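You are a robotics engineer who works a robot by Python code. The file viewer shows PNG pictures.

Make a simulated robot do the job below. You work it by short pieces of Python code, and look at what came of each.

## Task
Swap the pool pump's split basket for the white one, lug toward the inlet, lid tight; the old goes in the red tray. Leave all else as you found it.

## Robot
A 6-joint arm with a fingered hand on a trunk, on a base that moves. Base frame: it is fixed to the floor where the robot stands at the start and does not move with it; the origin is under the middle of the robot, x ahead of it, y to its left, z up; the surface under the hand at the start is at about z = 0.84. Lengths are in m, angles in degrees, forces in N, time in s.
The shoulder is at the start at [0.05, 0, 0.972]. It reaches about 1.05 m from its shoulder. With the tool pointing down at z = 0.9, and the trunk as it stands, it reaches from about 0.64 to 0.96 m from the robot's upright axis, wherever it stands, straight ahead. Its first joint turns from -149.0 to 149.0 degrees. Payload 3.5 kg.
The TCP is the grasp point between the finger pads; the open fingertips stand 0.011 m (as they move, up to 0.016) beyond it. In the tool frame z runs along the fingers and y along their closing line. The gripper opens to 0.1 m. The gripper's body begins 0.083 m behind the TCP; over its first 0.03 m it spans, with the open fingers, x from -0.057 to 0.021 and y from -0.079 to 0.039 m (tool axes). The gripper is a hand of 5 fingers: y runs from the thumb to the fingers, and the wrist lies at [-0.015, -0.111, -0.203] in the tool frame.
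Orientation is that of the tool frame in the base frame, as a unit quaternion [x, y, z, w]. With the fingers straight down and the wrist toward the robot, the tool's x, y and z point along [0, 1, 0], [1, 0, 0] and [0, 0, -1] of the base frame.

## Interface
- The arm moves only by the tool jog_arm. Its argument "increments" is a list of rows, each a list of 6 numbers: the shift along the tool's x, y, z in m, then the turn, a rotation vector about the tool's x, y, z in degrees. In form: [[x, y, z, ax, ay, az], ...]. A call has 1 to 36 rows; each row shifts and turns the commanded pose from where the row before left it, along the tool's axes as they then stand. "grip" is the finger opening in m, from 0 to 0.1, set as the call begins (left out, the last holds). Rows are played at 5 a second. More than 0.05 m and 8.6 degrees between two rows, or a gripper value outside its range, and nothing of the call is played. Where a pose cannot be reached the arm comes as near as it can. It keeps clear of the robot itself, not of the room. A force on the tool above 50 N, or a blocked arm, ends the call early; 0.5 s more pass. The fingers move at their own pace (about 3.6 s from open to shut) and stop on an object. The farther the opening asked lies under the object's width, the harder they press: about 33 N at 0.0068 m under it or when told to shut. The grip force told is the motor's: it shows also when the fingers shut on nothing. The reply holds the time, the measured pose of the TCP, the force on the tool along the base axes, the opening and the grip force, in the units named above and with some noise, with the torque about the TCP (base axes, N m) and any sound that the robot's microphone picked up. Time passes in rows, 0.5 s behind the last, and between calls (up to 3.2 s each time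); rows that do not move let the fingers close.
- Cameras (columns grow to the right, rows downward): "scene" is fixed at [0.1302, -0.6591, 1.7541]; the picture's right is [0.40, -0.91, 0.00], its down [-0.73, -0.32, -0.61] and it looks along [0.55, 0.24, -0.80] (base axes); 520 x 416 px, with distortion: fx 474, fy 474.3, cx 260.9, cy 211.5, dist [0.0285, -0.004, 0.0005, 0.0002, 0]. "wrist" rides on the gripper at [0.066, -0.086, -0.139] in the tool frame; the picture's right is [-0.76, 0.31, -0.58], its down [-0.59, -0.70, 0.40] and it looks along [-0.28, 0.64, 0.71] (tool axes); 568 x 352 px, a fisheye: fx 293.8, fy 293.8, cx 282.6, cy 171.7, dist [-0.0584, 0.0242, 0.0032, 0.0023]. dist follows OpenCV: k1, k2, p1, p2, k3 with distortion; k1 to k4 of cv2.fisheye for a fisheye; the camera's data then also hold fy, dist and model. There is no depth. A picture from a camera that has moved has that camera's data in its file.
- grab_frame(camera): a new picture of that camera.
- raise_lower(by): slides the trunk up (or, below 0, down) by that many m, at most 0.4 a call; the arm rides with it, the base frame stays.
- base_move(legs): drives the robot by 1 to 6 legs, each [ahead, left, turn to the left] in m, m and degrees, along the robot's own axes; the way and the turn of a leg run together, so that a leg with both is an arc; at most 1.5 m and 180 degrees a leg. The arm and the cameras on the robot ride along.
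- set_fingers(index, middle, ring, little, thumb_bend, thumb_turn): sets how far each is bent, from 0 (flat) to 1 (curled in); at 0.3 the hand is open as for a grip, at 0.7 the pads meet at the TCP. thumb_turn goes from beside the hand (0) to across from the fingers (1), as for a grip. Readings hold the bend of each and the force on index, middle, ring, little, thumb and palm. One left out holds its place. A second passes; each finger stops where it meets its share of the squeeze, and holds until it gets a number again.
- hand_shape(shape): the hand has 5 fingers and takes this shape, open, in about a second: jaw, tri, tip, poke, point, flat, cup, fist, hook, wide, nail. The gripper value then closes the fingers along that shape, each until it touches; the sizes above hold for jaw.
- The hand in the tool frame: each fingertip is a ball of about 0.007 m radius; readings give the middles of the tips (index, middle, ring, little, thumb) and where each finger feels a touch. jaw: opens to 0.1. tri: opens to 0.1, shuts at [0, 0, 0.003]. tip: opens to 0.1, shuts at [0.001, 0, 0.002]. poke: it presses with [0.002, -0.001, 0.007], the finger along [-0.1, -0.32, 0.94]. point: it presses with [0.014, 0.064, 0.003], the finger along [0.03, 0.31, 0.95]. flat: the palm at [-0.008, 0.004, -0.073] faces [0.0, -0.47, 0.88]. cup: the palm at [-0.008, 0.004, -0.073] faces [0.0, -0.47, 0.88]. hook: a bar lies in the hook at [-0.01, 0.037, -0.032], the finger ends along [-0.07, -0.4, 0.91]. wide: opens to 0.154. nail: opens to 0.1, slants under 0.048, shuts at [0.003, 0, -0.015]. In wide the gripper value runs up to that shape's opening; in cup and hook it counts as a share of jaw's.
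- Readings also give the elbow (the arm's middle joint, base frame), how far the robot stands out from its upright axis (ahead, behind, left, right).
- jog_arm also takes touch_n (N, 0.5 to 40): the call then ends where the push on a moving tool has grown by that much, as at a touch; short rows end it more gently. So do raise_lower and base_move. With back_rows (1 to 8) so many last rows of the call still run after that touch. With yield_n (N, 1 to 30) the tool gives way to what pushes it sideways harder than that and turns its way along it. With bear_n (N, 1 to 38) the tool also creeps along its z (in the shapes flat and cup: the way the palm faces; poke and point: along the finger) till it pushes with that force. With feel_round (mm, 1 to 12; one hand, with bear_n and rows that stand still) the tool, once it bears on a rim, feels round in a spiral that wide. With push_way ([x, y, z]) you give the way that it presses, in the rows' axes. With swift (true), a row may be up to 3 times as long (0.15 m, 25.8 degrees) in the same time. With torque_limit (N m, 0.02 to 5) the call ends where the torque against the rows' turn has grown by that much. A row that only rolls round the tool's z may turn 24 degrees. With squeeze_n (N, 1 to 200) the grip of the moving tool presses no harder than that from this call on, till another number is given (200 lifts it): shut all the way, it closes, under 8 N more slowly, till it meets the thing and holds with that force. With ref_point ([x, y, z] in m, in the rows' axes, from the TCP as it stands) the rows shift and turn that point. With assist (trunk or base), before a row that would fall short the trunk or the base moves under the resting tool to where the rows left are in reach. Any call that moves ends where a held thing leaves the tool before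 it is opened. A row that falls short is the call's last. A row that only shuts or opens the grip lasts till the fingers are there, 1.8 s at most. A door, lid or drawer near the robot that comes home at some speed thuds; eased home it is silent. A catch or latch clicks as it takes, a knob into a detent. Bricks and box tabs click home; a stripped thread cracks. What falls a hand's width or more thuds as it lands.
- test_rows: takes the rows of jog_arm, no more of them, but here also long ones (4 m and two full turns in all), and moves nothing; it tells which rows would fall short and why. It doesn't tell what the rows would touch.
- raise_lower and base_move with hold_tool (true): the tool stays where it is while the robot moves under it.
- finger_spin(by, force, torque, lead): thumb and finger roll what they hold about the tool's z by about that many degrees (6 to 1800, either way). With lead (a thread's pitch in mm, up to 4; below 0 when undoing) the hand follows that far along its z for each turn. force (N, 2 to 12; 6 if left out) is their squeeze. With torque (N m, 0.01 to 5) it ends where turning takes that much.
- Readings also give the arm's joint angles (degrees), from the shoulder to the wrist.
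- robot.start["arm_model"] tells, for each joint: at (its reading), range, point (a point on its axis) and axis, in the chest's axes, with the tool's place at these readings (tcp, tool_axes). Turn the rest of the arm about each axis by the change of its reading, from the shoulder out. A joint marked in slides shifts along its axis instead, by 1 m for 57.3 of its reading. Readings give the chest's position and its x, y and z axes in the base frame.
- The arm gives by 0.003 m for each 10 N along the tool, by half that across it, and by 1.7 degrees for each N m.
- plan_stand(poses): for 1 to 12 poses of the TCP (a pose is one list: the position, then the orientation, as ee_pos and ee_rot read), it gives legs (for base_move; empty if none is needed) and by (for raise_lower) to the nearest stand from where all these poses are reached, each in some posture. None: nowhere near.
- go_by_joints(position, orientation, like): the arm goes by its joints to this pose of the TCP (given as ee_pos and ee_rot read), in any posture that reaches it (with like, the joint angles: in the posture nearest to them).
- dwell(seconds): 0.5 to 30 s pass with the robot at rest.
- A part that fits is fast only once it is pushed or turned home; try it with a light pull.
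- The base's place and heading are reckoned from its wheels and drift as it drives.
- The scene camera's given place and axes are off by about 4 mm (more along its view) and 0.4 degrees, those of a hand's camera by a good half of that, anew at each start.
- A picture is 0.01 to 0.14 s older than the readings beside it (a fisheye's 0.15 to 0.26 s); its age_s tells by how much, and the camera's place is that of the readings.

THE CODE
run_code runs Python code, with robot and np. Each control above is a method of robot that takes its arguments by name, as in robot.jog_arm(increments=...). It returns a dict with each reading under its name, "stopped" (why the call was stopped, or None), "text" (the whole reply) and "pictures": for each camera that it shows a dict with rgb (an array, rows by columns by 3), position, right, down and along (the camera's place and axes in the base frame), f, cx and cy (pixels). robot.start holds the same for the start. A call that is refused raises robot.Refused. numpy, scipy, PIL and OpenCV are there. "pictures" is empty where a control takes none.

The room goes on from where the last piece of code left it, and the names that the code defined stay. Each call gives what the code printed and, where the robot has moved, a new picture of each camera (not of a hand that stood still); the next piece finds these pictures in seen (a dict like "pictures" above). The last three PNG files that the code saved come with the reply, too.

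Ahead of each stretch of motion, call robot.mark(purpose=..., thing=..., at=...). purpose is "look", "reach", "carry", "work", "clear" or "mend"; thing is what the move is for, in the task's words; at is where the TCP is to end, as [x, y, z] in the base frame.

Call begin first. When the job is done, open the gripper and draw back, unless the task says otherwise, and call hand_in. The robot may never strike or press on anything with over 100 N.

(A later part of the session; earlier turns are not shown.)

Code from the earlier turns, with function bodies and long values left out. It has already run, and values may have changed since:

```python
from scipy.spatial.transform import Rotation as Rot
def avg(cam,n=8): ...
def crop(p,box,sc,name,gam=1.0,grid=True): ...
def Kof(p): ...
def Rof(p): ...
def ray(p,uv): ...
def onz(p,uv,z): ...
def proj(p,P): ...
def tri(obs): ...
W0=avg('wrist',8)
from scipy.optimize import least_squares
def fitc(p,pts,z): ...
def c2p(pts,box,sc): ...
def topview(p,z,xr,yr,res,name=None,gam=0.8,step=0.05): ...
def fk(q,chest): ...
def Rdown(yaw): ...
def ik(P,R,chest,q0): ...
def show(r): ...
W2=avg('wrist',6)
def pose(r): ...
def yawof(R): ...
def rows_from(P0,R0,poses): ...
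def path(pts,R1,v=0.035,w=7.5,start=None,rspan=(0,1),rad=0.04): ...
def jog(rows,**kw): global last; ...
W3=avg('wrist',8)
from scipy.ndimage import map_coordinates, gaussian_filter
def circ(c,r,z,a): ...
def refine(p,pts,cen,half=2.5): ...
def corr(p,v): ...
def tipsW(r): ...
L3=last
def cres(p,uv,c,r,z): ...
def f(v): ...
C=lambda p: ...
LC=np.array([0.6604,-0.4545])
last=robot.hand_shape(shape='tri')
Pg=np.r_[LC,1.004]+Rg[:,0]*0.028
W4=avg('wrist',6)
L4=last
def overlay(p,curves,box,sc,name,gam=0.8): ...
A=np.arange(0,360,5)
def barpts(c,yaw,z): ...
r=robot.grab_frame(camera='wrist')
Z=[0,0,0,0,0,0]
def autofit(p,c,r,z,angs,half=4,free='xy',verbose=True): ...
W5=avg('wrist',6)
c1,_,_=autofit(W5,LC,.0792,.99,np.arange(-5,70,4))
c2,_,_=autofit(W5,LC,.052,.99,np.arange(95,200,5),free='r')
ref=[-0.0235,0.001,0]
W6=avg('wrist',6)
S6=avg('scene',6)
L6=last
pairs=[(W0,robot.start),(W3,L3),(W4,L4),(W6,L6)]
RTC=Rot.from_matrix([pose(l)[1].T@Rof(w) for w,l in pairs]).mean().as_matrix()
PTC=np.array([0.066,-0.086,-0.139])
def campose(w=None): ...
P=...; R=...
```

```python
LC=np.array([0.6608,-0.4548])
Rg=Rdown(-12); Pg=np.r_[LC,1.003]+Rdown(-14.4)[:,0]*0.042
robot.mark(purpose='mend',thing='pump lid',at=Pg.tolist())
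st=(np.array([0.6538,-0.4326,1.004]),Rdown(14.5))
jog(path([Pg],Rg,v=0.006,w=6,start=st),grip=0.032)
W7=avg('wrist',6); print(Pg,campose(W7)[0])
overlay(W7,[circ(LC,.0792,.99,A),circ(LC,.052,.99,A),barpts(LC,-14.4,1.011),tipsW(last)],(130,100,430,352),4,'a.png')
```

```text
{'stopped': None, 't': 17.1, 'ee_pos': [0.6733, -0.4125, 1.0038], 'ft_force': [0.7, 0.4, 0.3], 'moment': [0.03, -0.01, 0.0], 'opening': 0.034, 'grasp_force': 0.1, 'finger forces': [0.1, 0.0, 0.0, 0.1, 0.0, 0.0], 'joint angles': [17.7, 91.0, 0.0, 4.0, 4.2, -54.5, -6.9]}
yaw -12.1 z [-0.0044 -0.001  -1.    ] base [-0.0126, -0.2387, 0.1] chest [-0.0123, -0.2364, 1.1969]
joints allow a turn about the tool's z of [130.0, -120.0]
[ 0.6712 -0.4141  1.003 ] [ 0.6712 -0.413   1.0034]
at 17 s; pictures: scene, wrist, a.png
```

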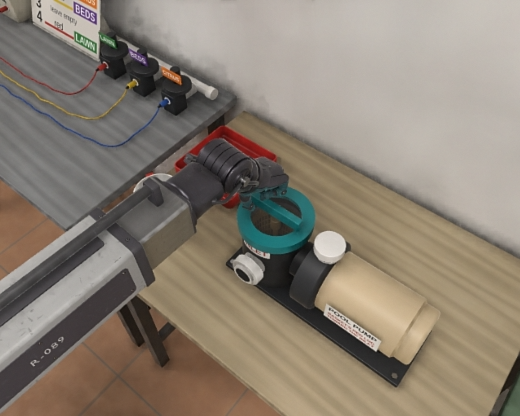

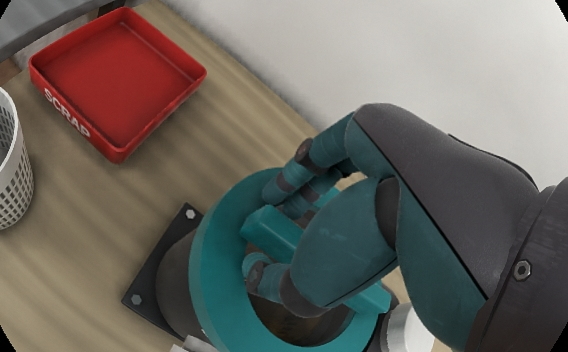

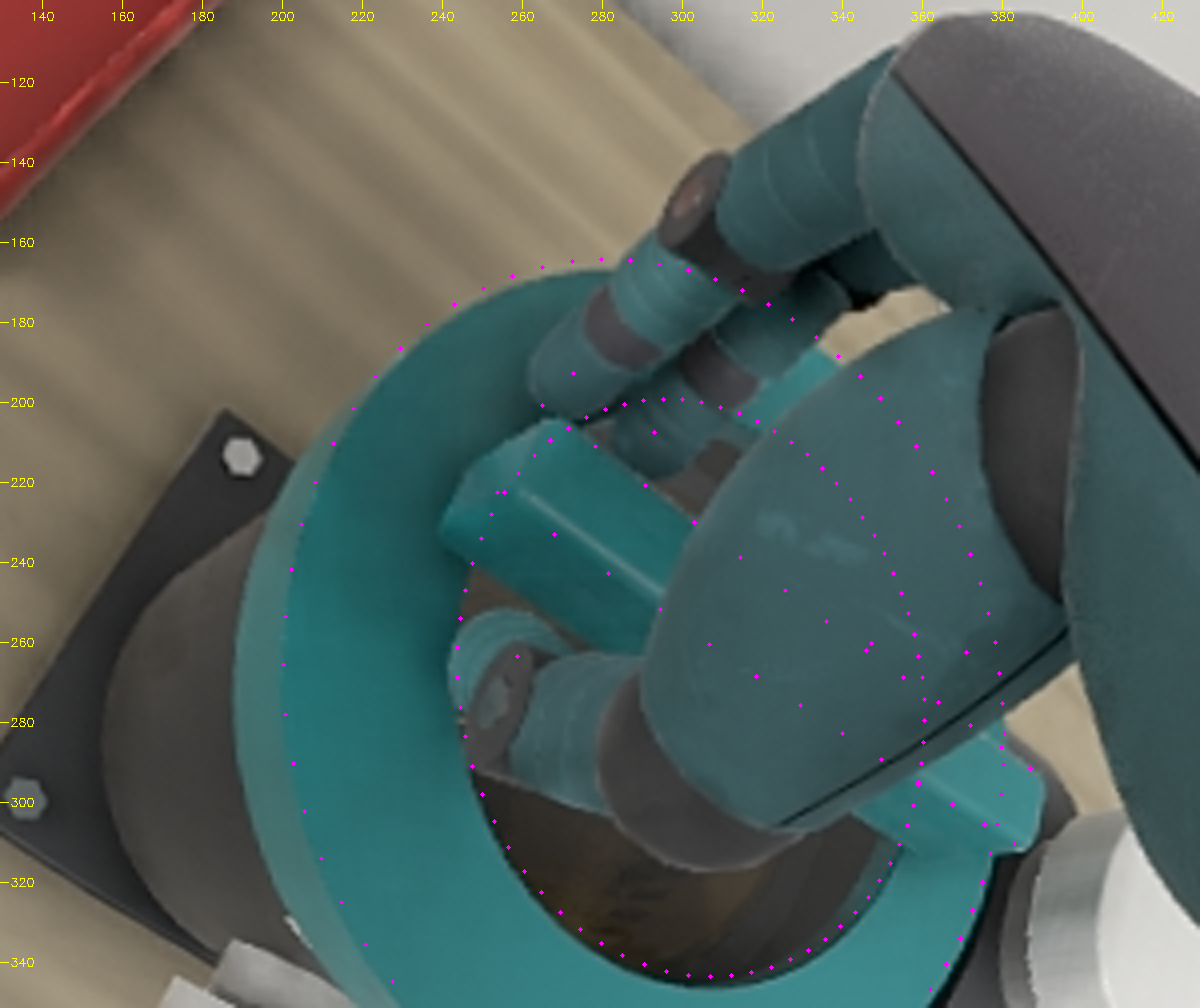

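```python
CMD=(np.array([0.672,-0.413,1.0035]),Rdown(-12))
def apply(st,rows):
    P,R=st
    for r in rows: P=P+R@np.array(r[:3]); R=R@Rot.from_rotvec(np.radians(r[3:])).as_matrix()
    return P,R
def go(rows,**kw):
    global CMD
    r=jog(rows,**kw)
    CMD=apply(CMD,rows) if not r['stopped'] else pose(r)
    print('cmd',CMD[0],'%.1f'%yawof(CMD[1]),'meas-cmd',np.array(r['ee_pos'])-CMD[0])
    F=np.array(r.get('mean force',r['ft_force'])); d=np.array(r['ee_pos'][:2])-LC
    print('torque about lid axis %.2f'%(r['moment'][2]+d[0]*F[1]-d[1]*F[0]))
    return r
def crank(phi,yaw,r,z): return (np.r_[LC,z]+Rdown(phi)[:,0]*r,Rdown(yaw))
robot.mark(purpose='work',thing='pump lid',at=crank(20,0,.042,1.0035)[0].tolist())
go([Z],grip=0.0)
ps=[crank(-14.4+a,-12+a*0.35,0.042,1.0035) for a in np.arange(5,36,5)]
go(rows_from(*CMD,ps),touch_n=36)
W8=avg('wrist',4); print(last['fingertips'])
overlay(W8,[circ(LC,.0792,.99,A),barpts(LC,-14.4,1.011),tipsW(last)],(130,100,430,352),3,'a.png')
```

```text
{'stopped': None, 't': 18.8, 'ee_pos': [0.6744, -0.4139, 1.0043], 'ft_force': [1.0, -2.4, 0.1], 'moment': [-0.05, -0.02, -0.18], 'opening': 0.0044, 'grasp_force': 32.8, 'finger forces': [21.0, 13.5, 0.0, 0.0, 32.8, 0.1], 'joint angles': [17.8, 91.0, 0.0, 4.0, 4.1, -54.3, -6.9]}
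yaw -12.2 z [-0.0044 -0.001  -1.    ] base [-0.0127, -0.2387, 0.1] chest [-0.0122, -0.2368, 1.1969]
mean force [0.17, -0.42, -0.01]
touch [[0.0125, 0.0081, 0.0025], [-0.0085, 0.007, 0.0036], None, None, [0.0005, -0.0092, 0.0024]]
joints allow a turn about the tool's z of [130.0, -120.0]
cmd [ 0.672  -0.413   1.0035] -12.0 meas-cmd [ 0.0024 -0.0009  0.0008]
torque about lid axis -0.19
{'stopped': None, 't': 20.7, 'ee_pos': [0.6511, -0.4111, 1.0031], 'ft_force': [9.9, 9.4, -0.4], 'moment': [0.02, -0.3, 0.22], 'opening': 0.0075, 'grasp_force': 33.1, 'finger forces': [16.4, 22.9, 0.1, 0.0, 27.4, 0.0], 'joint angles': [21.1, 90.9, 0.0, 3.1, 15.9, -56.3, -26.4]}
yaw 0.6 z [ 0.0127  0.0015 -0.9999] base [-0.0129, -0.2386, 0.1] chest [-0.0099, -0.2369, 1.1961]
touch [[0.0086, 0.0114, 0.0034], [-0.0073, 0.0133, 0.005], None, None, [-0.0008, -0.0039, 0.0015]]
joints allow a turn about the tool's z of [140.0, -110.0]
cmd [ 0.646  -0.4155  1.0035] 0.3 meas-cmd [ 0.0051  0.0044 -0.0004]
torque about lid axis -0.30
[[0.0082, 0.0146, 0.0041], [-0.0072, 0.0167, 0.0049], [-0.0236, -0.0201, -0.0544], [-0.0306, -0.0178, -0.0631], [-0.0006, -0.0083, 0.0008]]
at 21 s; pictures: scene, wrist, a.png
```

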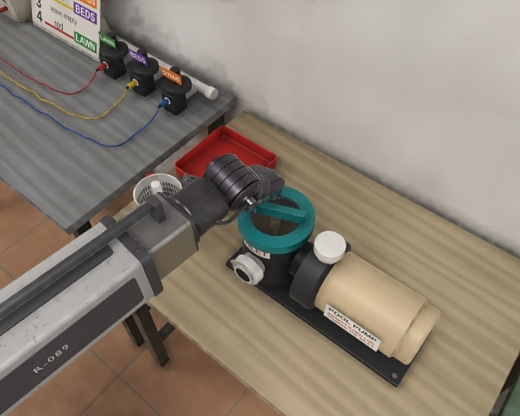

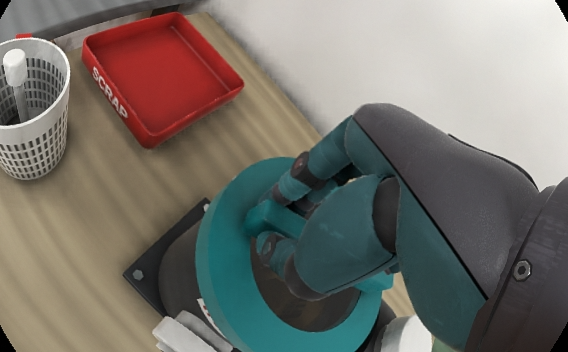

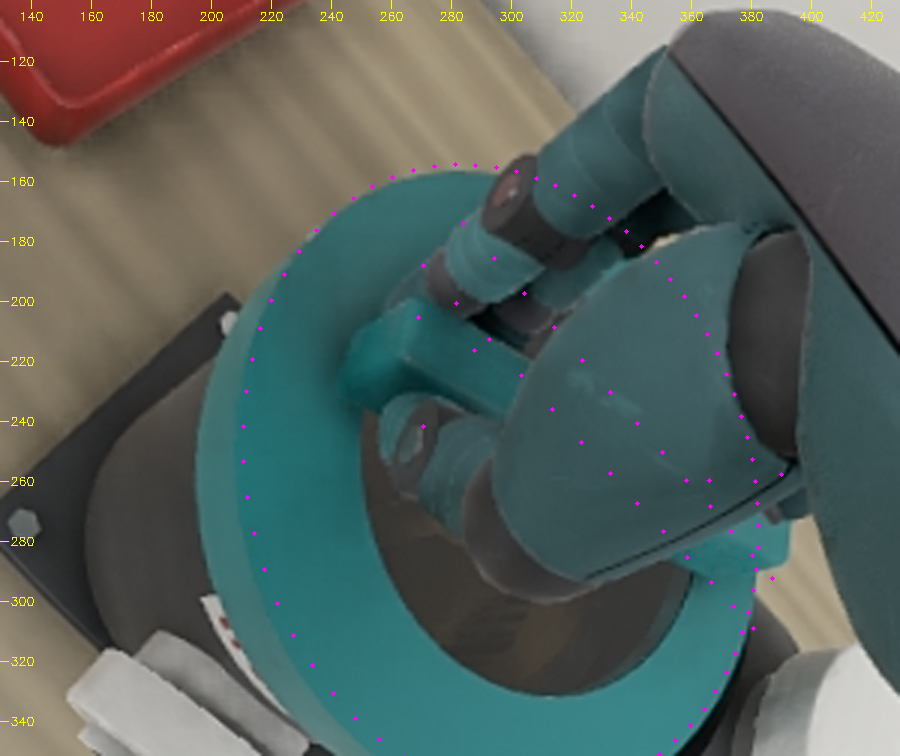

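```python
ys=np.r_[5,np.linspace(13,105,12),109]
ps=[crank(y+max(4,20-0.7*y),y,0.044,1.0035+0.0015*y/109) for y in ys]
rows=rows_from(*CMD,ps); t=robot.test_rows(increments=rows)['text']; print(t)
if t.startswith('every'):
    robot.mark(purpose='work',thing='pump lid',at=ps[-1][0].tolist())
    go(rows)
    W9=avg('wrist',4); S9=avg('scene',4); print(last['fingertips'])
    overlay(W9,[circ(LC,.0792,.99,A),circ(LC,.0524,.99,A),barpts(LC,109,1.012),tipsW(last)],(130,100,430,352),3,'a.png')
```

```text
would fall short: row 14 (row 14: joint 5 at its end (1 is at the shoulder); short by 0.004 m and 4.0 degrees; no clear posture reaches the last pose from here; it does with the base -0.071 m ahead and -0.071 to the left; it does with the tool turned by [-14.0, -5.0, 0.0] degrees about the base axes; with assist the robot looks for a place from which the rows are in reach)
fingertips at the last pose, as now bent (base frame): [[0.609, -0.461, 1.001], [0.622, -0.455, 1.0], [0.65, -0.484, 1.06], [0.656, -0.479, 1.068], [0.625, -0.48, 1.004]]
at 21 s; pictures: scene, wrist
```

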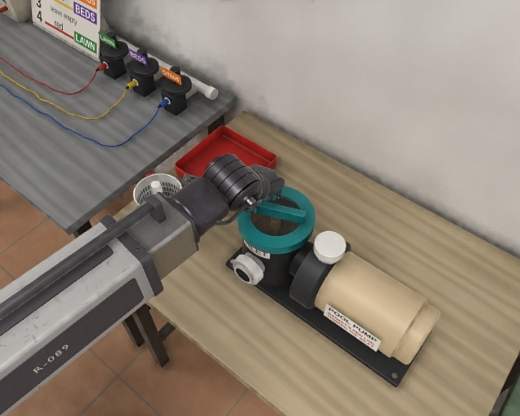

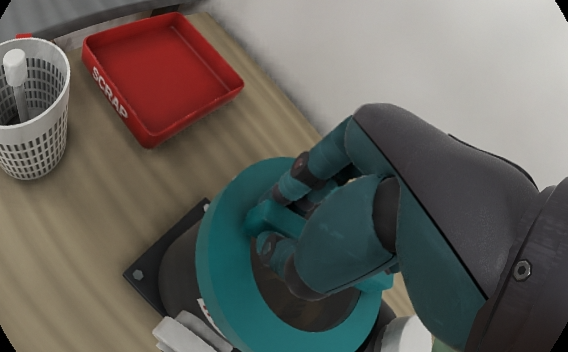

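```python
ys=np.r_[5,np.linspace(13,98,12),102]
ps=[crank(y+max(5,20-0.7*y),y,0.044,1.0035+0.0015*y/102) for y in ys]
robot.mark(purpose='work',thing='pump lid',at=ps[-1][0].tolist())
go(rows_from(*CMD,ps))
W9=avg('wrist',4); S9=avg('scene',4); print(last['fingertips'])
overlay(W9,[circ(LC,.0792,.99,A),circ(LC,.0524,.99,A),barpts(LC,102,1.012),tipsW(last)],(130,100,430,352),3,'a.png')
```

```text
{'stopped': None, 't': 23.8, 'ee_pos': [0.6181, -0.4676, 1.0044], 'ft_force': [-4.2, 3.4, -3.1], 'moment': [0.14, 0.03, 0.09], 'opening': 0.008, 'grasp_force': 33.2, 'finger forces': [15.0, 18.2, 0.0, 0.0, 28.9, 0.1], 'joint angles': [28.7, 90.7, 0.0, 12.9, 30.4, -114.2, -124.0]}
yaw 102.2 z [-0.0031  0.0097 -0.9999] base [-0.0127, -0.2387, 0.1] chest [-0.0117, -0.2366, 1.1977]
touch [[0.0085, 0.0092, 0.0043], [-0.0091, 0.0098, 0.0047], None, None, [-0.0014, -0.0061, 0.0018]]
joints allow a turn about the tool's z of [240.0, 0.0]
cmd [ 0.6187 -0.4677  1.005 ] 102.0 meas-cmd [-0.0006  0.0001 -0.0006]
torque about lid axis -0.11
[[0.0084, 0.0136, 0.0036], [-0.0092, 0.0139, 0.0046], [-0.0236, -0.0201, -0.0544], [-0.0323, -0.0172, -0.0627], [0.0002, -0.0102, 0.0006]]
at 24 s; pictures: scene, wrist, a.png
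```

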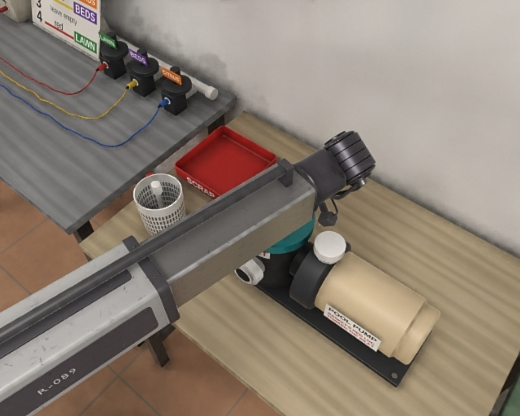

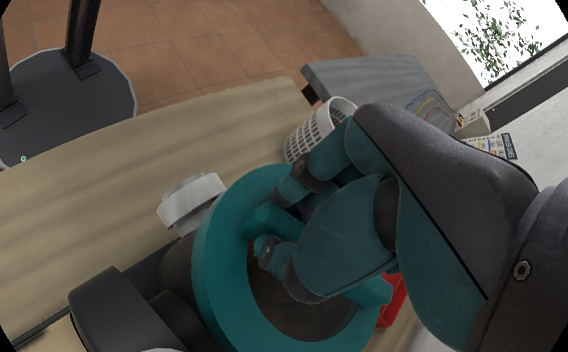

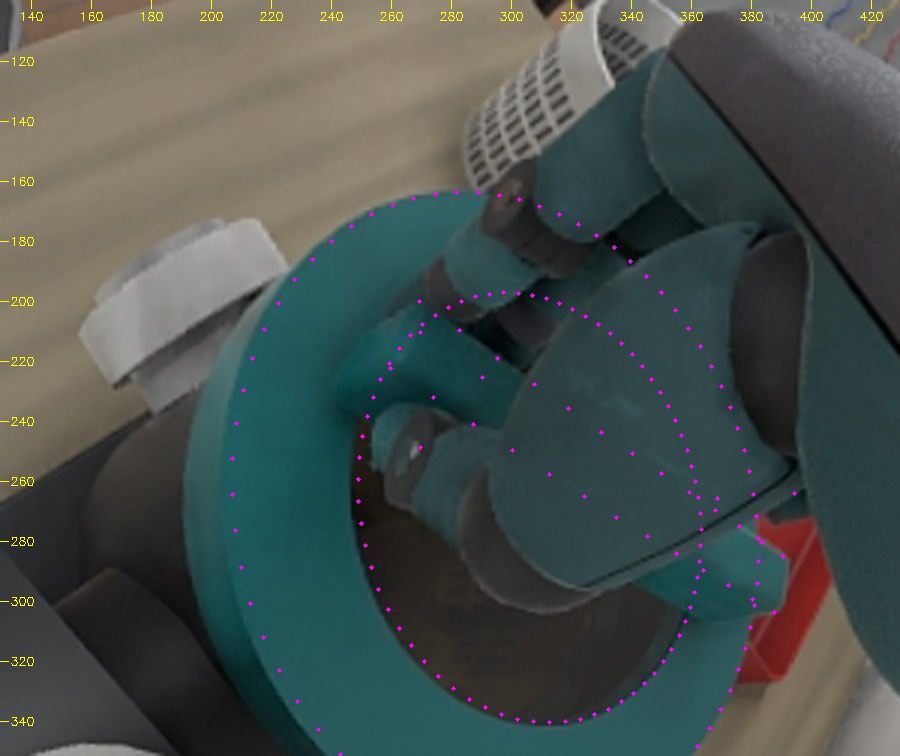

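```python
c=np.r_[LC,0]; p0=CMD[0]
def at(z,f=1): q=p0+(c-p0)*f; q[2]=z; return q
ps=[CMD,(at(1.013,.25),Rdown(102)),(at(1.026,.65),Rdown(100)),(at(1.036,1),Rdown(92))]
ps+=[(at(1.036),Rdown(y)) for y in (77,56,35,14,-7,-28,-49,-65)]
ps+=[(at(1.031),Rdown(-73)),(at(1.02),Rdown(-76)),(at(1.01),Rdown(-76)),(at(1.005),Rdown(-76))]
def clean(rows): return [[0.0 if abs(x)<1e-9 else x for x in r] for r in rows]
robot.mark(purpose='reach',thing='pump lid',at=ps[-1][0].tolist())
go(clean(rows_from(*CMD,ps)),grip=0.034)
W10=avg('wrist',4); S10=avg('scene',4)
overlay(W10,[circ(LC,.0792,.991,A),circ(LC,.0524,.991,A),barpts(LC,104,1.013),tipsW(last)],(100,100,400,352),3,'a.png')
autofit(W10,LC,.0792,.991,np.arange(-5,70,4)-62); autofit(W10,LC,.0524,.991,np.arange(95,200,5)-62)
```

```text
{'stopped': None, 't': 27.1, 'ee_pos': [0.6617, -0.4546, 1.0373], 'ft_force': [-0.5, -0.1, -0.8], 'moment': [0.02, 0.02, -0.02], 'opening': 0.0328, 'grasp_force': 0.1, 'finger forces': [0.1, 0.0, 0.0, 0.0, 0.1, 0.1], 'joint angles': [27.6, 93.3, 0.0, 13.6, 35.2, -107.6, -108.0]}
yaw 87.1 z [-0.0038  0.0061 -1.    ] base [-0.0127, -0.2387, 0.1] chest [-0.0114, -0.2369, 1.1977]
out of reach, approached as far as the arm can row 5 (row 5: the arm would meet the robot's body; short by 0.0 m and 10.0 degrees)
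joints allow a turn about the tool's z of [0.0, -10.0]
cmd [ 0.6608 -0.4548  1.005 ] -76.0 meas-cmd [0.0009 0.0002 0.0323]
torque about lid axis -0.02
fit [ 0.66   -0.4582] 0.0792 0.991 med res 0.29 14
fit [ 0.66   -0.4578] 0.0524 0.991 med res 0.29 21
at 27 s; pictures: scene, wrist, a.png
```

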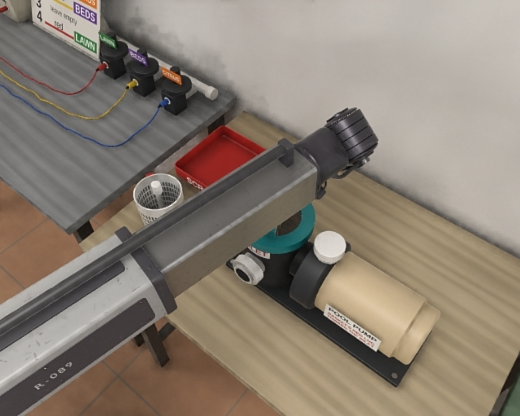

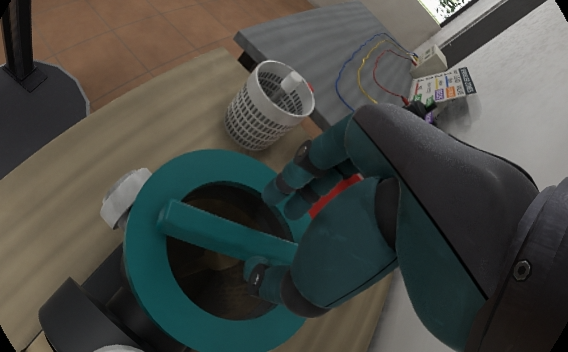

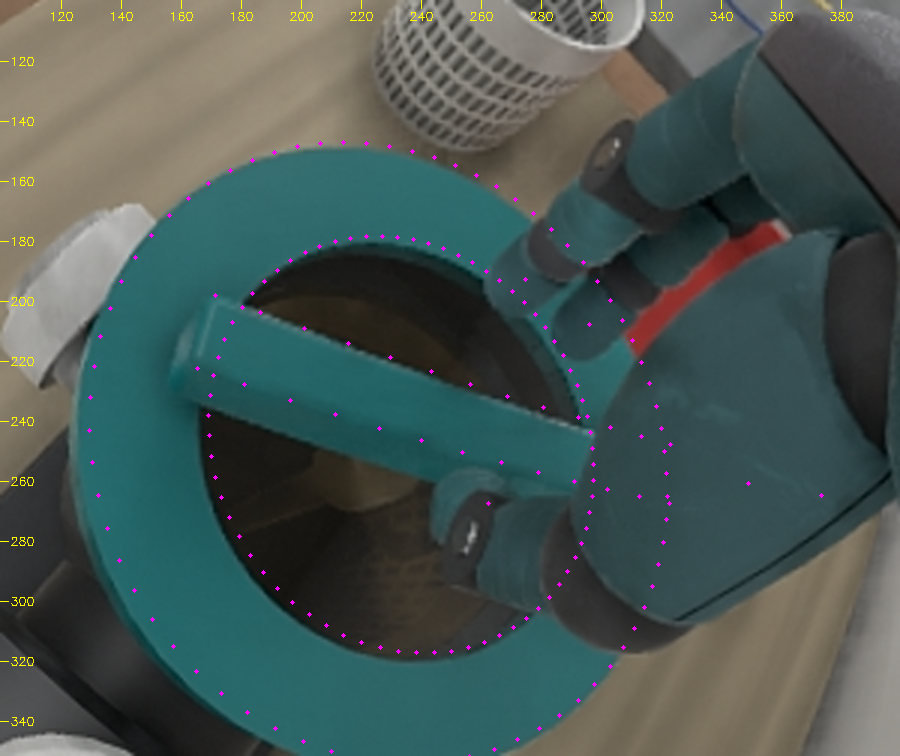

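```python
CMD=(np.array([0.6608,-0.4548,1.036]),Rdown(87))
def go(rows,**kw):
    global CMD
    rows=clean(rows); r=jog(rows,**kw)
    short=r['stopped'] or any('reach' in k for k in r)
    if short:
        P1,R1=pose(r); P2,R2=campose(); CMD=((P1+P2)/2,R1)
    else: CMD=apply(CMD,rows)
    print('cmd',CMD[0],'%.1f'%yawof(CMD[1]),'meas-cmd',np.array(r['ee_pos'])-CMD[0],'SHORT' if short else '')
    F=np.array(r.get('mean force',r['ft_force'])); d=np.array(r['ee_pos'][:2])-LC
    print('torque about lid axis %.2f'%(r['moment'][2]+d[0]*F[1]-d[1]*F[0]))
    return not short
def test(rows): return robot.test_rows(increments=clean(rows))['text'].split('\n')[0][:200]
for z in (1.03,1.026,1.022,1.018,1.012):
    print(z,test(rows_from(*CMD,[(np.r_[LC,z],Rdown(y)) for y in range(87,20,-5)])))
def lean(R,a,az=-20): return Rot.from_rotvec(np.radians(-a)*np.array([-np.sin(np.radians(az)),np.cos(np.radians(az)),0])).as_matrix()@R
for a in (1,2,3,4,6):
    print(a,lean(Rdown(0),a)[:,2],test(rows_from(*CMD,[(np.r_[LC,1.036],lean(Rdown(y),a)) for y in range(87,-80,-5)])))
```

```text
1.03 would fall short: row 3, 4, 5, 6, 7, 8, 9, 10, 11, 12, 13, 14 (row 3: the arm would meet the robot's body; short by 0.001 m and 5.0 degrees; another posture of the arm reaches the last pose; with assi
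1.026 would fall short: row 3, 4, 5, 6, 7, 8, 9, 10, 11, 12, 13, 14 (row 3: the arm would meet the robot's body; short by 0.001 m and 5.0 degrees; another posture of the arm reaches the last pose; with assi
1.022 would fall short: row 3, 4, 5, 6, 7, 8, 9, 10, 11, 12, 13, 14 (row 3: the arm would meet the robot's body; short by 0.001 m and 5.0 degrees; another posture of the arm reaches the last pose; with assi
1.018 would fall short: row 4, 5, 6, 7, 8, 9, 10, 11, 12, 13, 14 (row 4: the arm would meet the robot's body; short by 0.001 m and 5.0 degrees; another posture of the arm reaches the last pose; with assist 
1.012 would fall short: row 5, 6, 7, 8, 9, 10, 11, 12, 13, 14 (row 5: the arm would meet the robot's body; short by 0.001 m and 5.0 degrees; another posture of the arm reaches the last pose; with assist the
1 [ 0.0164 -0.006  -0.9998] would fall short: row 3, 4, 5, 6, 7, 8, 9, 10, 11, 12, 13, 14, 15, 16, 17, 18, 19, 20, 21, 22, 23, 24, 25, 26, 27, 28, 29, 30, 31, 32, 33, 34 (row 3: the arm would meet the robot's body; short by 0.00
2 [ 0.0328 -0.0119 -0.9994] would fall short: row 5, 6, 7, 8, 9, 10, 11, 12, 13, 14, 15, 16, 17, 18, 19, 20, 21, 22, 23, 24, 25, 26, 27, 28, 29, 30, 31, 32, 33, 34 (row 5: the arm would meet the robot's body; short by 0.001 m an
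3 [ 0.0492 -0.0179 -0.9986] every row is in reach
4 [ 0.0655 -0.0239 -0.9976] every row is in reach
6 [ 0.0982 -0.0358 -0.9945] every row is in reach
at 27 s; pictures: scene, wrist
```

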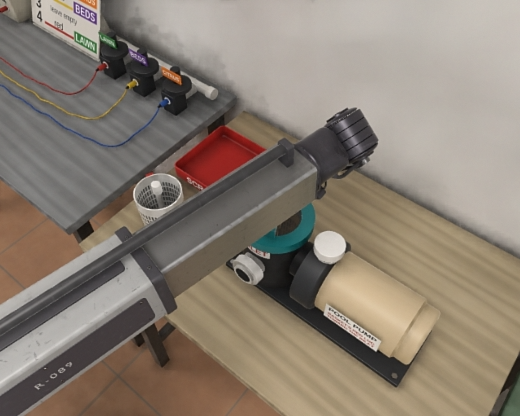

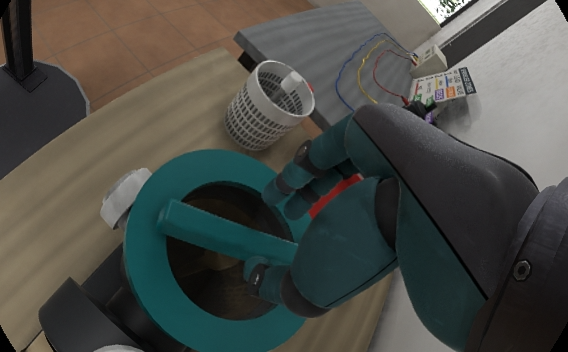

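```python
last=robot.raise_lower(by=0.017,hold_tool=True); show(last)
P1,R1=pose(last); P2,R2=campose(); print(P1,P2)
CMD=((P1+P2+CMD[0])/3,Rdown((yawof(R1)+yawof(R2))/2))
ps=[(np.r_[LC,1.034],lean(Rdown(y),2.5)) for y in (80,63,42,21,0,-21,-42,-59)]
ps+=[(np.r_[LC,1.033],lean(Rdown(-67),1.5)),(np.r_[LC,1.029],Rdown(-73)),(np.r_[LC,1.02],Rdown(-76)),(np.r_[LC,1.01],Rdown(-76)),(np.r_[LC,1.005],Rdown(-76))]
rows=rows_from(*CMD,ps); t=test(rows); print(t)
if t.startswith('every'):
    go(rows)
    W10=avg('wrist',4); S10=avg('scene',4); print(campose(W10)[0])
    overlay(W10,[circ(LC,.0792,.991,A),circ(LC,.0524,.991,A),barpts(LC,104,1.013),tipsW(last)],(100,100,400,352),3,'a.png')
    autofit(W10,LC,.0792,.991,np.arange(-5,70,4)-62); autofit(W10,LC,.0524,.991,np.arange(95,200,5)-62)
```

```text
{'stopped': None, 't': 28.1, 'ee_pos': [0.6622, -0.4551, 1.0355], 'ft_force': [-0.2, 0.6, -0.3], 'moment': [0.04, 0.01, 0.02], 'opening': 0.0328, 'grasp_force': 0.0, 'finger forces': [0.0, 0.0, 0.0, 0.0, 0.0, 0.0], 'joint angles': [27.6, 91.8, 0.0, 13.5, 34.9, -106.4, -108.9]}
yaw 87.2 z [-0.0059  0.0061 -1.    ] base [-0.0127, -0.2387, 0.1] chest [-0.0123, -0.2378, 1.2155]
[ 0.6622 -0.4551  1.0355] [ 0.6606 -0.4547  1.0353]
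every row is in reach
{'stopped': None, 't': 31.2, 'ee_pos': [0.6621, -0.4551, 1.0049], 'ft_force': [0.7, 0.9, 0.0], 'moment': [-0.01, 0.01, 0.0], 'opening': 0.0328, 'grasp_force': 0.0, 'finger forces': [0.0, 0.1, 0.1, 0.0, 0.0, 0.1], 'joint angles': [11.3, 89.2, 0.0, 6.5, -34.1, -74.7, 69.7]}
yaw -76.1 z [-0.0005  0.004  -1.    ] base [-0.0127, -0.2387, 0.1] chest [-0.0124, -0.2374, 1.2155]
joints allow a turn about the tool's z of [70.0, -180.0]
cmd [ 0.6608 -0.4548  1.005 ] -76.0 meas-cmd [ 0.0013 -0.0003 -0.0001] 
torque about lid axis 0.00
[ 0.6599 -0.456   1.0048]
fit [ 0.662  -0.4561] 0.0792 0.991 med res 0.17 19
fit [ 0.6615 -0.4555] 0.0524 0.991 med res 0.14 21
at 31 s; pictures: scene, wrist, a.png
```

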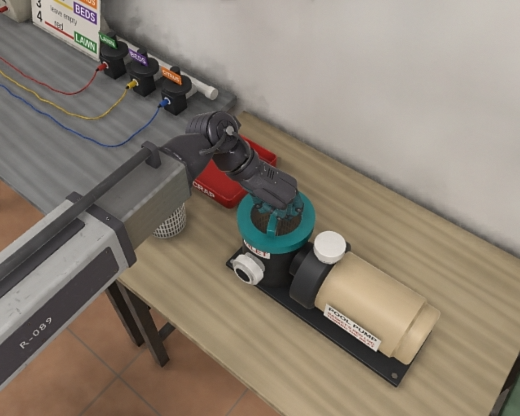

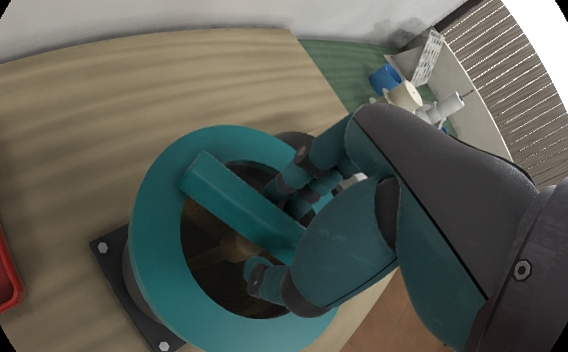

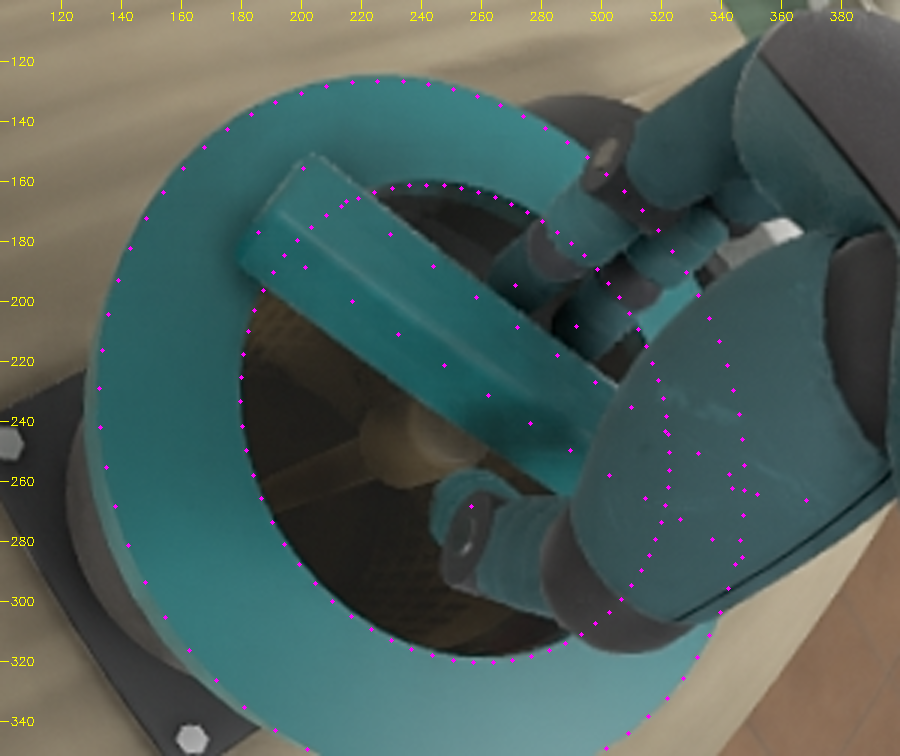

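```python
robot.mark(purpose='work',thing='pump lid',at=[*LC,1.01])
ys=np.r_[-72,np.linspace(-64,97,20),101]
ps=[(np.r_[LC,1.005+0.005*(y+76)/177],Rdown(y)) for y in ys]
rows=rows_from(*CMD,ps); t=test(rows); print(t)
go([Z],grip=0.0)
if t.startswith('every'):
    go(rows,torque_limit=0.9)
    W11=avg('wrist',4); S11=avg('scene',4); print(campose(W11)[0],last['fingertips'])
    overlay(W11,[circ(LC,.0792,.993,A),circ(LC,.0524,.993,A),barpts(LC,101,1.016),tipsW(last)],(100,100,400,352),3,'a.png')
```

```text
every row is in reach
{'stopped': None, 't': 32.9, 'ee_pos': [0.6608, -0.4571, 1.0031], 'ft_force': [-6.3, -4.0, -0.3], 'moment': [0.0, 0.0, -0.15], 'opening': 0.0093, 'grasp_force': 33.0, 'finger forces': [20.6, 15.0, 0.0, 0.0, 33.2, 0.0], 'joint angles': [11.3, 89.2, 0.0, 6.5, -34.2, -74.7, 69.6]}
yaw -76.0 z [-0.0045  0.0035 -1.    ] base [-0.0127, -0.2387, 0.1] chest [-0.0126, -0.2375, 1.2155]
mean force [-0.23, -0.64, 0.13]
touch [[0.0098, 0.0076, 0.0034], [-0.0083, 0.0076, 0.0039], None, None, [0.0019, -0.0079, 0.0019]]
joints allow a turn about the tool's z of [70.0, -180.0]
cmd [ 0.6608 -0.4548  1.005 ] -76.0 meas-cmd [ 0.     -0.0023 -0.0019] 
torque about lid axis -0.15
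{'stopped': None, 't': 37.8, 'ee_pos': [0.6632, -0.455, 1.0071], 'ft_force': [3.4, 1.3, -5.4], 'moment': [0.03, -0.01, -0.09], 'opening': 0.0, 'grasp_force': 32.8, 'finger forces': [15.9, 17.6, 0.1, 0.1, 32.9, 0.0], 'joint angles': [26.2, 89.5, 0.0, 14.6, 31.3, -111.0, -121.2]}
yaw 100.8 z [-0.0008  0.008  -1.    ] base [-0.0127, -0.2387, 0.1] chest [-0.0108, -0.2367, 1.2147]
touch [[0.0134, 0.0075, 0.0027], [-0.0082, 0.007, 0.0037], None, None, [-0.001, -0.0084, 0.0031]]
joints allow a turn about the tool's z of [240.0, -10.0]
cmd [ 0.6608 -0.4548  1.01  ] 101.0 meas-cmd [ 0.0024 -0.0002 -0.0029] 
torque about lid axis -0.09
[ 0.6622 -0.4544  1.0064] [[0.0128, 0.0111, 0.003], [-0.008, 0.0111, 0.0049], [-0.0235, -0.0193, -0.0554], [-0.032, -0.0176, -0.0623], [0.0003, -0.014, 0.0027]]
at 38 s; pictures: scene, wrist, a.png
```

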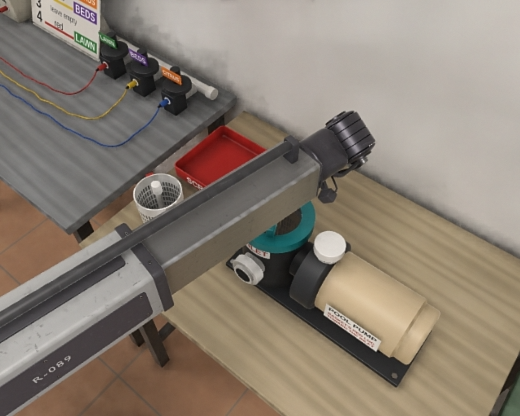

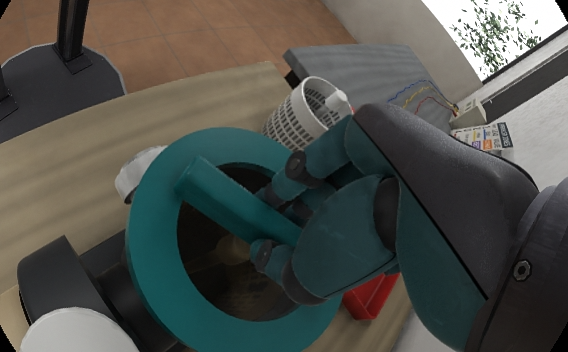

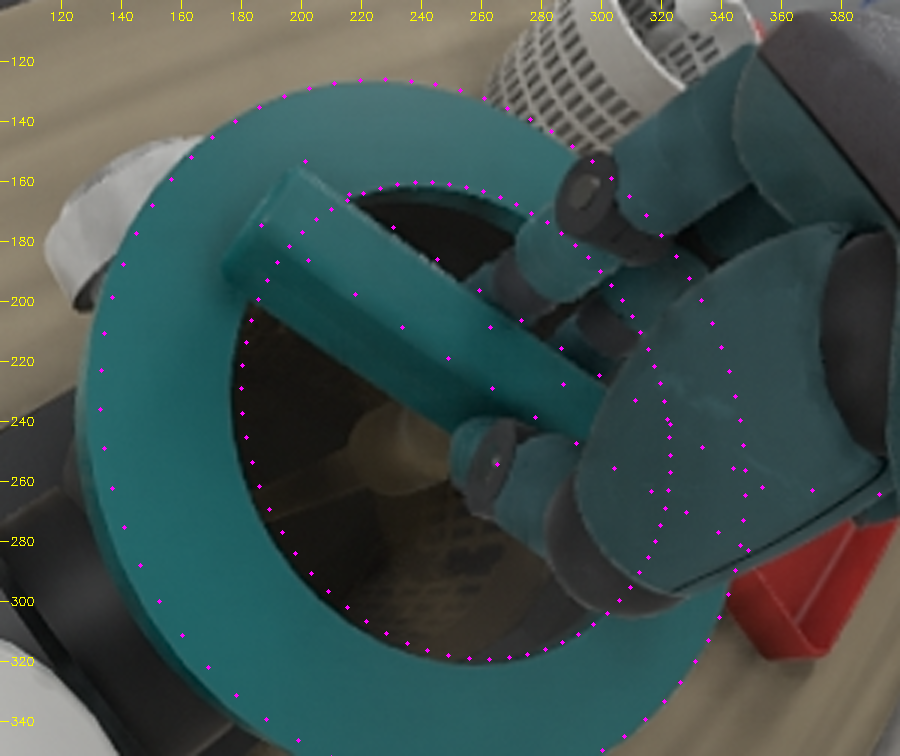

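```python
go([[0,0,-0.004,0,0,0],Z,Z],touch_n=8)
```

```text
{'stopped': "stopped in row 3: the force on the tool changed by as much as was asked; the commanded pose now lies on the row's line, as far along as the tool got", 't': 38.8, 'ee_pos': [0.662, -0.4546, 1.0061], 'ft_force': [-0.7, 0.4, -4.1], 'moment': [0.05, -0.06, 0.05], 'opening': 0.0, 'grasp_force': 33.0, 'finger forces': [12.1, 19.2, 0.0, 0.1, 30.6, 0.0], 'joint angles': [26.2, 89.5, 0.0, 14.6, 31.2, -111.1, -121.2]}
yaw 100.8 z [-0.0004  0.004  -1.    ] base [-0.0127, -0.2387, 0.1] chest [-0.0111, -0.2365, 1.2148]
mean force [2.12, 2.01, -13.22]
touch [[0.0122, 0.0051, 0.003], [-0.0085, 0.0073, 0.0051], None, None, [0.0002, -0.0107, 0.0029]]
joints allow a turn about the tool's z of [240.0, -10.0]
stopped in row 3 the force on the tool changed by as much as was asked; the commanded pose now lies on the row's line, as far along as the tool got
cmd [ 0.6618 -0.4544  1.0062] 100.8 meas-cmd [ 0.0002 -0.0002 -0.0001] SHORT
torque about lid axis 0.05
at 39 s; pictures: scene, wrist
```

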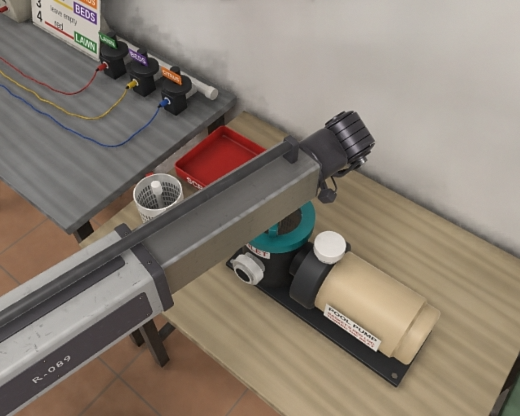

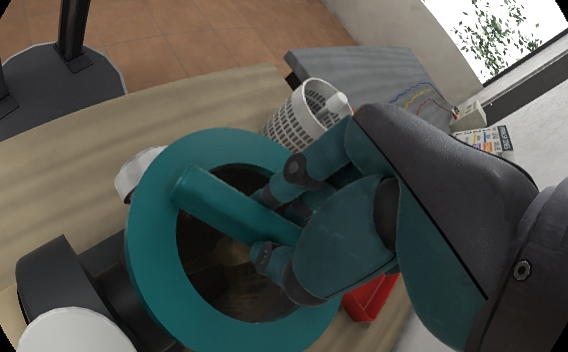

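```python
def baryaw(p,y0,z,c=None,span=(0.0,0.045)):
    pc=C(p); c=LC if c is None else c; best=[]
    img=gaussian_filter(p['rgb'],(0.6,0.6,0))
    ts=np.linspace(*span,24); ss=np.arange(-0.028,0.02,0.0003)
    for y in np.arange(y0-14,y0+14.1,0.5):
        R=Rdown(y); P=np.r_[c[:2],z]+ts[:,None,None]*R[:,0]+ss[None,:,None]*R[:,1]
        u=proj(pc,P.reshape(-1,3)); I=np.array([map_coordinates(img[...,k],[u[:,1],u[:,0]],order=1) for k in range(3)]).reshape(3,len(ts),len(ss)).mean(1)
        best.append(((np.diff(I,axis=1)**2).sum(),y))
    return max(best)[1]
W12=avg('wrist',4)
print(baryaw(W4,-14,1.012,span=(0.02,0.048)),baryaw(W10,-76,1.013,span=(0.01,0.048)),baryaw(W11,101,1.015,span=(0.015,0.048)))
by=baryaw(W12,103,1.015,span=(0.015,0.048)); print(by)
CMD=(np.array([0.6608,-0.4548,1.0075]),Rdown(101))
def swing(y0,y1,z0,z1,zt=1.037,c1=None):
    sg=np.sign(y1-y0); c0=CMD[0][:2]; c1=LC if c1 is None else c1
    ps=[CMD,(np.r_[c0,z0+0.009],Rdown(y0)),(np.r_[(c0+LC)/2,z0+0.021],lean(Rdown(y0+sg*2),1)),(np.r_[LC,zt],lean(Rdown(y0+sg*10),2.5))]
    a,b=y0+sg*25,y1-sg*17; n=int(np.ceil(abs(b-a)/22))
    ps+=[(np.r_[LC,zt],lean(Rdown(y),2.5)) for y in np.linspace(a,b,n+1)]
    ps+=[(np.r_[(LC+c1)/2,zt-.002],lean(Rdown(y1-sg*9),1.2)),(np.r_[c1,zt-.008],Rdown(y1-sg*2)),(np.r_[c1,z1+.012],Rdown(y1)),(np.r_[c1,z1+.004],Rdown(y1)),(np.r_[c1,z1],Rdown(y1))]
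    return rows_from(*CMD,ps)
rows=swing(101,by-180,1.0075,1.006); t=test(rows); print(t)
if t.startswith('every') and abs(by-104)<7:
    robot.mark(purpose='reach',thing='pump lid',at=[*LC,1.006])
    go(rows,grip=0.034)
    W13=avg('wrist',4); S13=avg('scene',6); print(campose(W13)[0],baryaw(W13,by-180,1.015,span=(0.01,0.048)))
    overlay(W13,[circ(LC,.0792,.993,A),circ(LC,.0524,.993,A),barpts(LC,by,1.015),tipsW(last)],(100,100,400,352),3,'a.png')
```

```text
-14.0 -78.0 101.0
105.5
every row is in reach
{'stopped': None, 't': 44.1, 'ee_pos': [0.6622, -0.4547, 1.0054], 'ft_force': [-0.2, 0.3, 0.4], 'moment': [0.03, 0.03, 0.0], 'opening': 0.0346, 'grasp_force': 0.0, 'finger forces': [0.1, 0.1, 0.0, 0.0, 0.0, 0.0], 'joint angles': [11.2, 89.4, 0.0, 6.4, -33.8, -74.1, 68.6]}
yaw -74.7 z [-0.0025  0.0037 -1.    ] base [-0.0127, -0.2387, 0.1] chest [-0.0112, -0.2364, 1.2148]
joints allow a turn about the tool's z of [70.0, -180.0]
cmd [ 0.6608 -0.4548  1.006 ] -74.5 meas-cmd [ 0.0014  0.0001 -0.0006] 
torque about lid axis 0.00
[ 0.6607 -0.4545  1.0048] -76.5
at 44 s; pictures: scene, wrist, a.png
```

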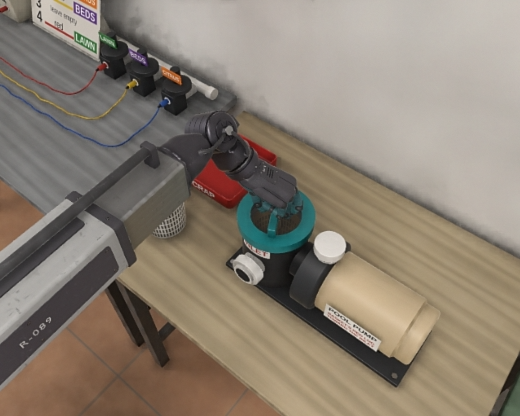

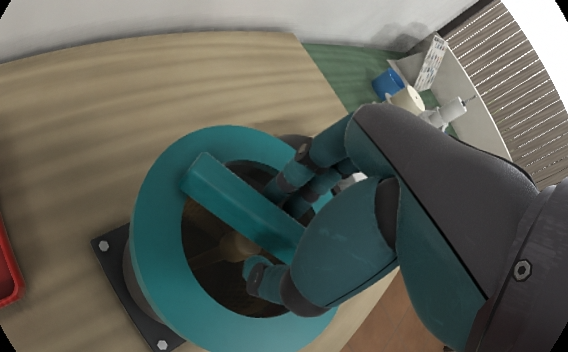

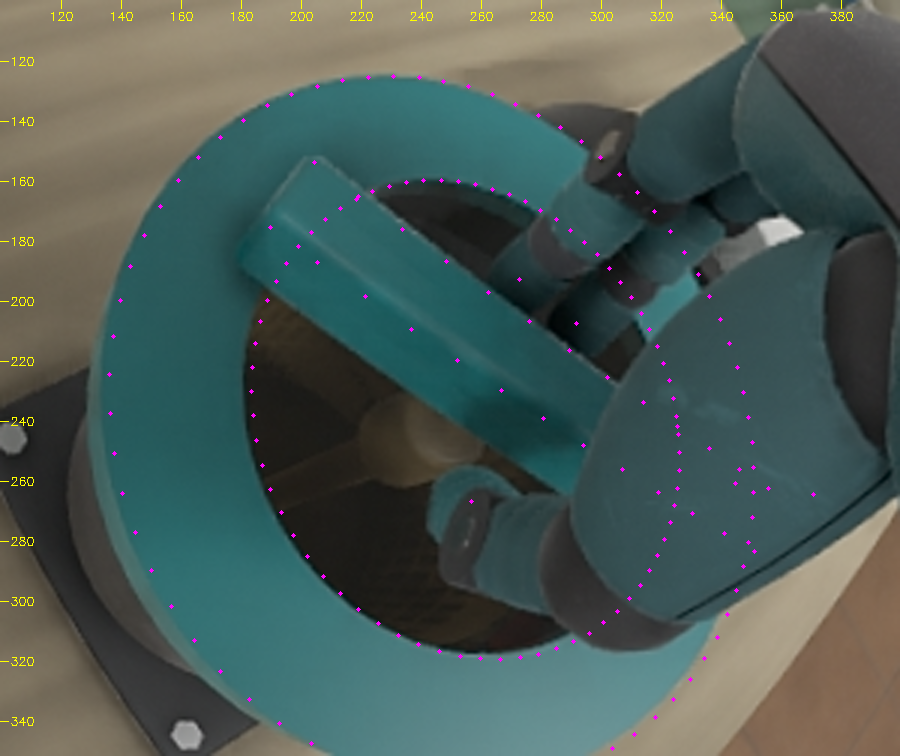

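```python
robot.mark(purpose='work',thing='pump lid',at=[*LC,1.011])
go([Z],grip=0.0)
ys=np.r_[-70,np.linspace(-62,3,9)]
ps=[(np.r_[LC,1.006+min(0.004,0.004*(y+75)/30)+0.001*(y+75)/78],Rdown(y)) for y in ys]
go(rows_from(*CMD,ps),torque_limit=0.9)
W14=avg('wrist',4); print(campose(W14)[0],baryaw(W14,3,1.016,span=(0.015,0.048)))
```

```text
{'stopped': None, 't': 46.0, 'ee_pos': [0.6618, -0.4553, 1.0046], 'ft_force': [-1.9, -1.8, 0.4], 'moment': [0.03, 0.08, -0.13], 'opening': 0.0023, 'grasp_force': 32.2, 'finger forces': [17.6, 16.5, 0.0, 0.1, 32.8, 0.0], 'joint angles': [11.3, 89.4, 0.0, 6.4, -33.9, -74.3, 68.6]}
yaw -74.9 z [-0.0045  0.0034 -1.    ] base [-0.0127, -0.2387, 0.1] chest [-0.0113, -0.2368, 1.2148]
mean force [-0.25, -0.63, 0.14]
touch [[0.0162, 0.0067, 0.0023], [-0.0082, 0.0099, 0.0026], None, None, [-0.0002, -0.0068, 0.0019]]
joints allow a turn about the tool's z of [70.0, -180.0]
cmd [ 0.6608 -0.4548  1.006 ] -74.5 meas-cmd [ 0.001  -0.0005 -0.0014] 
torque about lid axis -0.13
{'stopped': None, 't': 48.5, 'ee_pos': [0.6615, -0.4561, 1.007], 'ft_force': [-4.5, -3.4, -14.3], 'moment': [-0.04, 0.06, -0.09], 'opening': 0.0084, 'grasp_force': 32.9, 'finger forces': [15.7, 15.8, 0.0, 0.1, 33.6, 0.1], 'joint angles': [25.1, 89.5, 0.0, 4.9, 19.5, -57.4, -33.7]}
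yaw 2.8 z [ 0.  0. -1.] base [-0.0127, -0.2387, 0.1] chest [-0.0101, -0.238, 1.2152]
touch [[0.0056, 0.0106, 0.0032], [-0.0068, 0.006, 0.0028], None, None, [0.0029, -0.0066, 0.0017]]
joints allow a turn about the tool's z of [150.0, -100.0]
cmd [ 0.6608 -0.4548  1.011 ] 3.0 meas-cmd [ 0.0007 -0.0013 -0.004 ] 
torque about lid axis -0.10
[ 0.6604 -0.4563  1.0069] -11.0
at 49 s; pictures: scene, wrist
```

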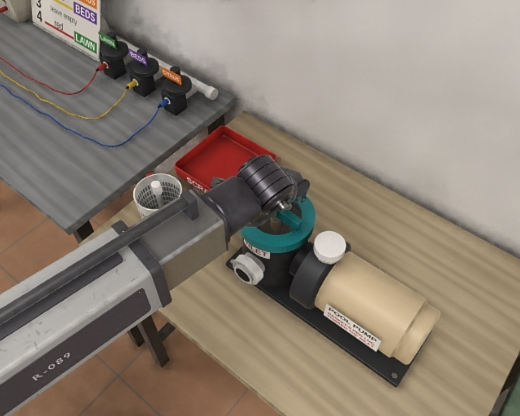

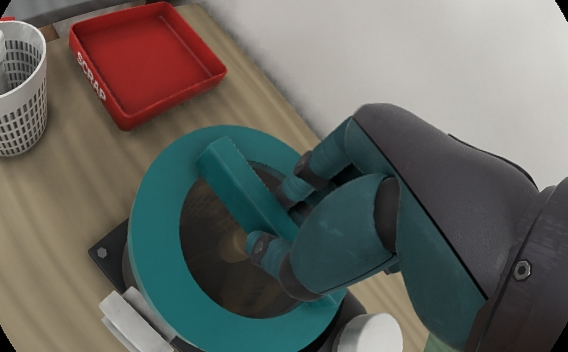

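```python
print(baryaw(W14,-10,1.016,span=(0.015,0.048)))
ys=np.r_[np.linspace(10,97,12),101]
ps=[(np.r_[LC,1.0092+0.0015*(y-10)/91],Rdown(y)) for y in ys]
rows=rows_from(*CMD,ps); print(test(rows))
go(rows,torque_limit=0.9)
W15=avg('wrist',4); print(campose(W15)[0],baryaw(W15,97,1.016,span=(0.015,0.048)))
```

```text
-17.0
every row is in reach
{'stopped': None, 't': 51.5, 'ee_pos': [0.6617, -0.4565, 1.009], 'ft_force': [-8.3, -5.4, -8.4], 'moment': [-0.05, 0.09, -0.09], 'opening': 0.0094, 'grasp_force': 33.4, 'finger forces': [11.7, 13.3, 0.0, 0.0, 28.7, 0.1], 'joint angles': [26.4, 89.7, 0.0, 14.6, 31.3, -111.0, -121.4]}
yaw 100.8 z [ 0.0056  0.0045 -1.    ] base [-0.0127, -0.2388, 0.1] chest [-0.0116, -0.2368, 1.2154]
touch [[0.0074, 0.0087, 0.003], [-0.0081, 0.0076, 0.0032], None, None, [-0.0028, -0.0073, 0.0023]]
joints allow a turn about the tool's z of [240.0, -10.0]
cmd [ 0.6608 -0.4548  1.0107] 101.0 meas-cmd [ 0.0009 -0.0017 -0.0017] 
torque about lid axis -0.11
[ 0.6607 -0.4566  1.01  ] 100.0
at 52 s; pictures: scene, wrist
```

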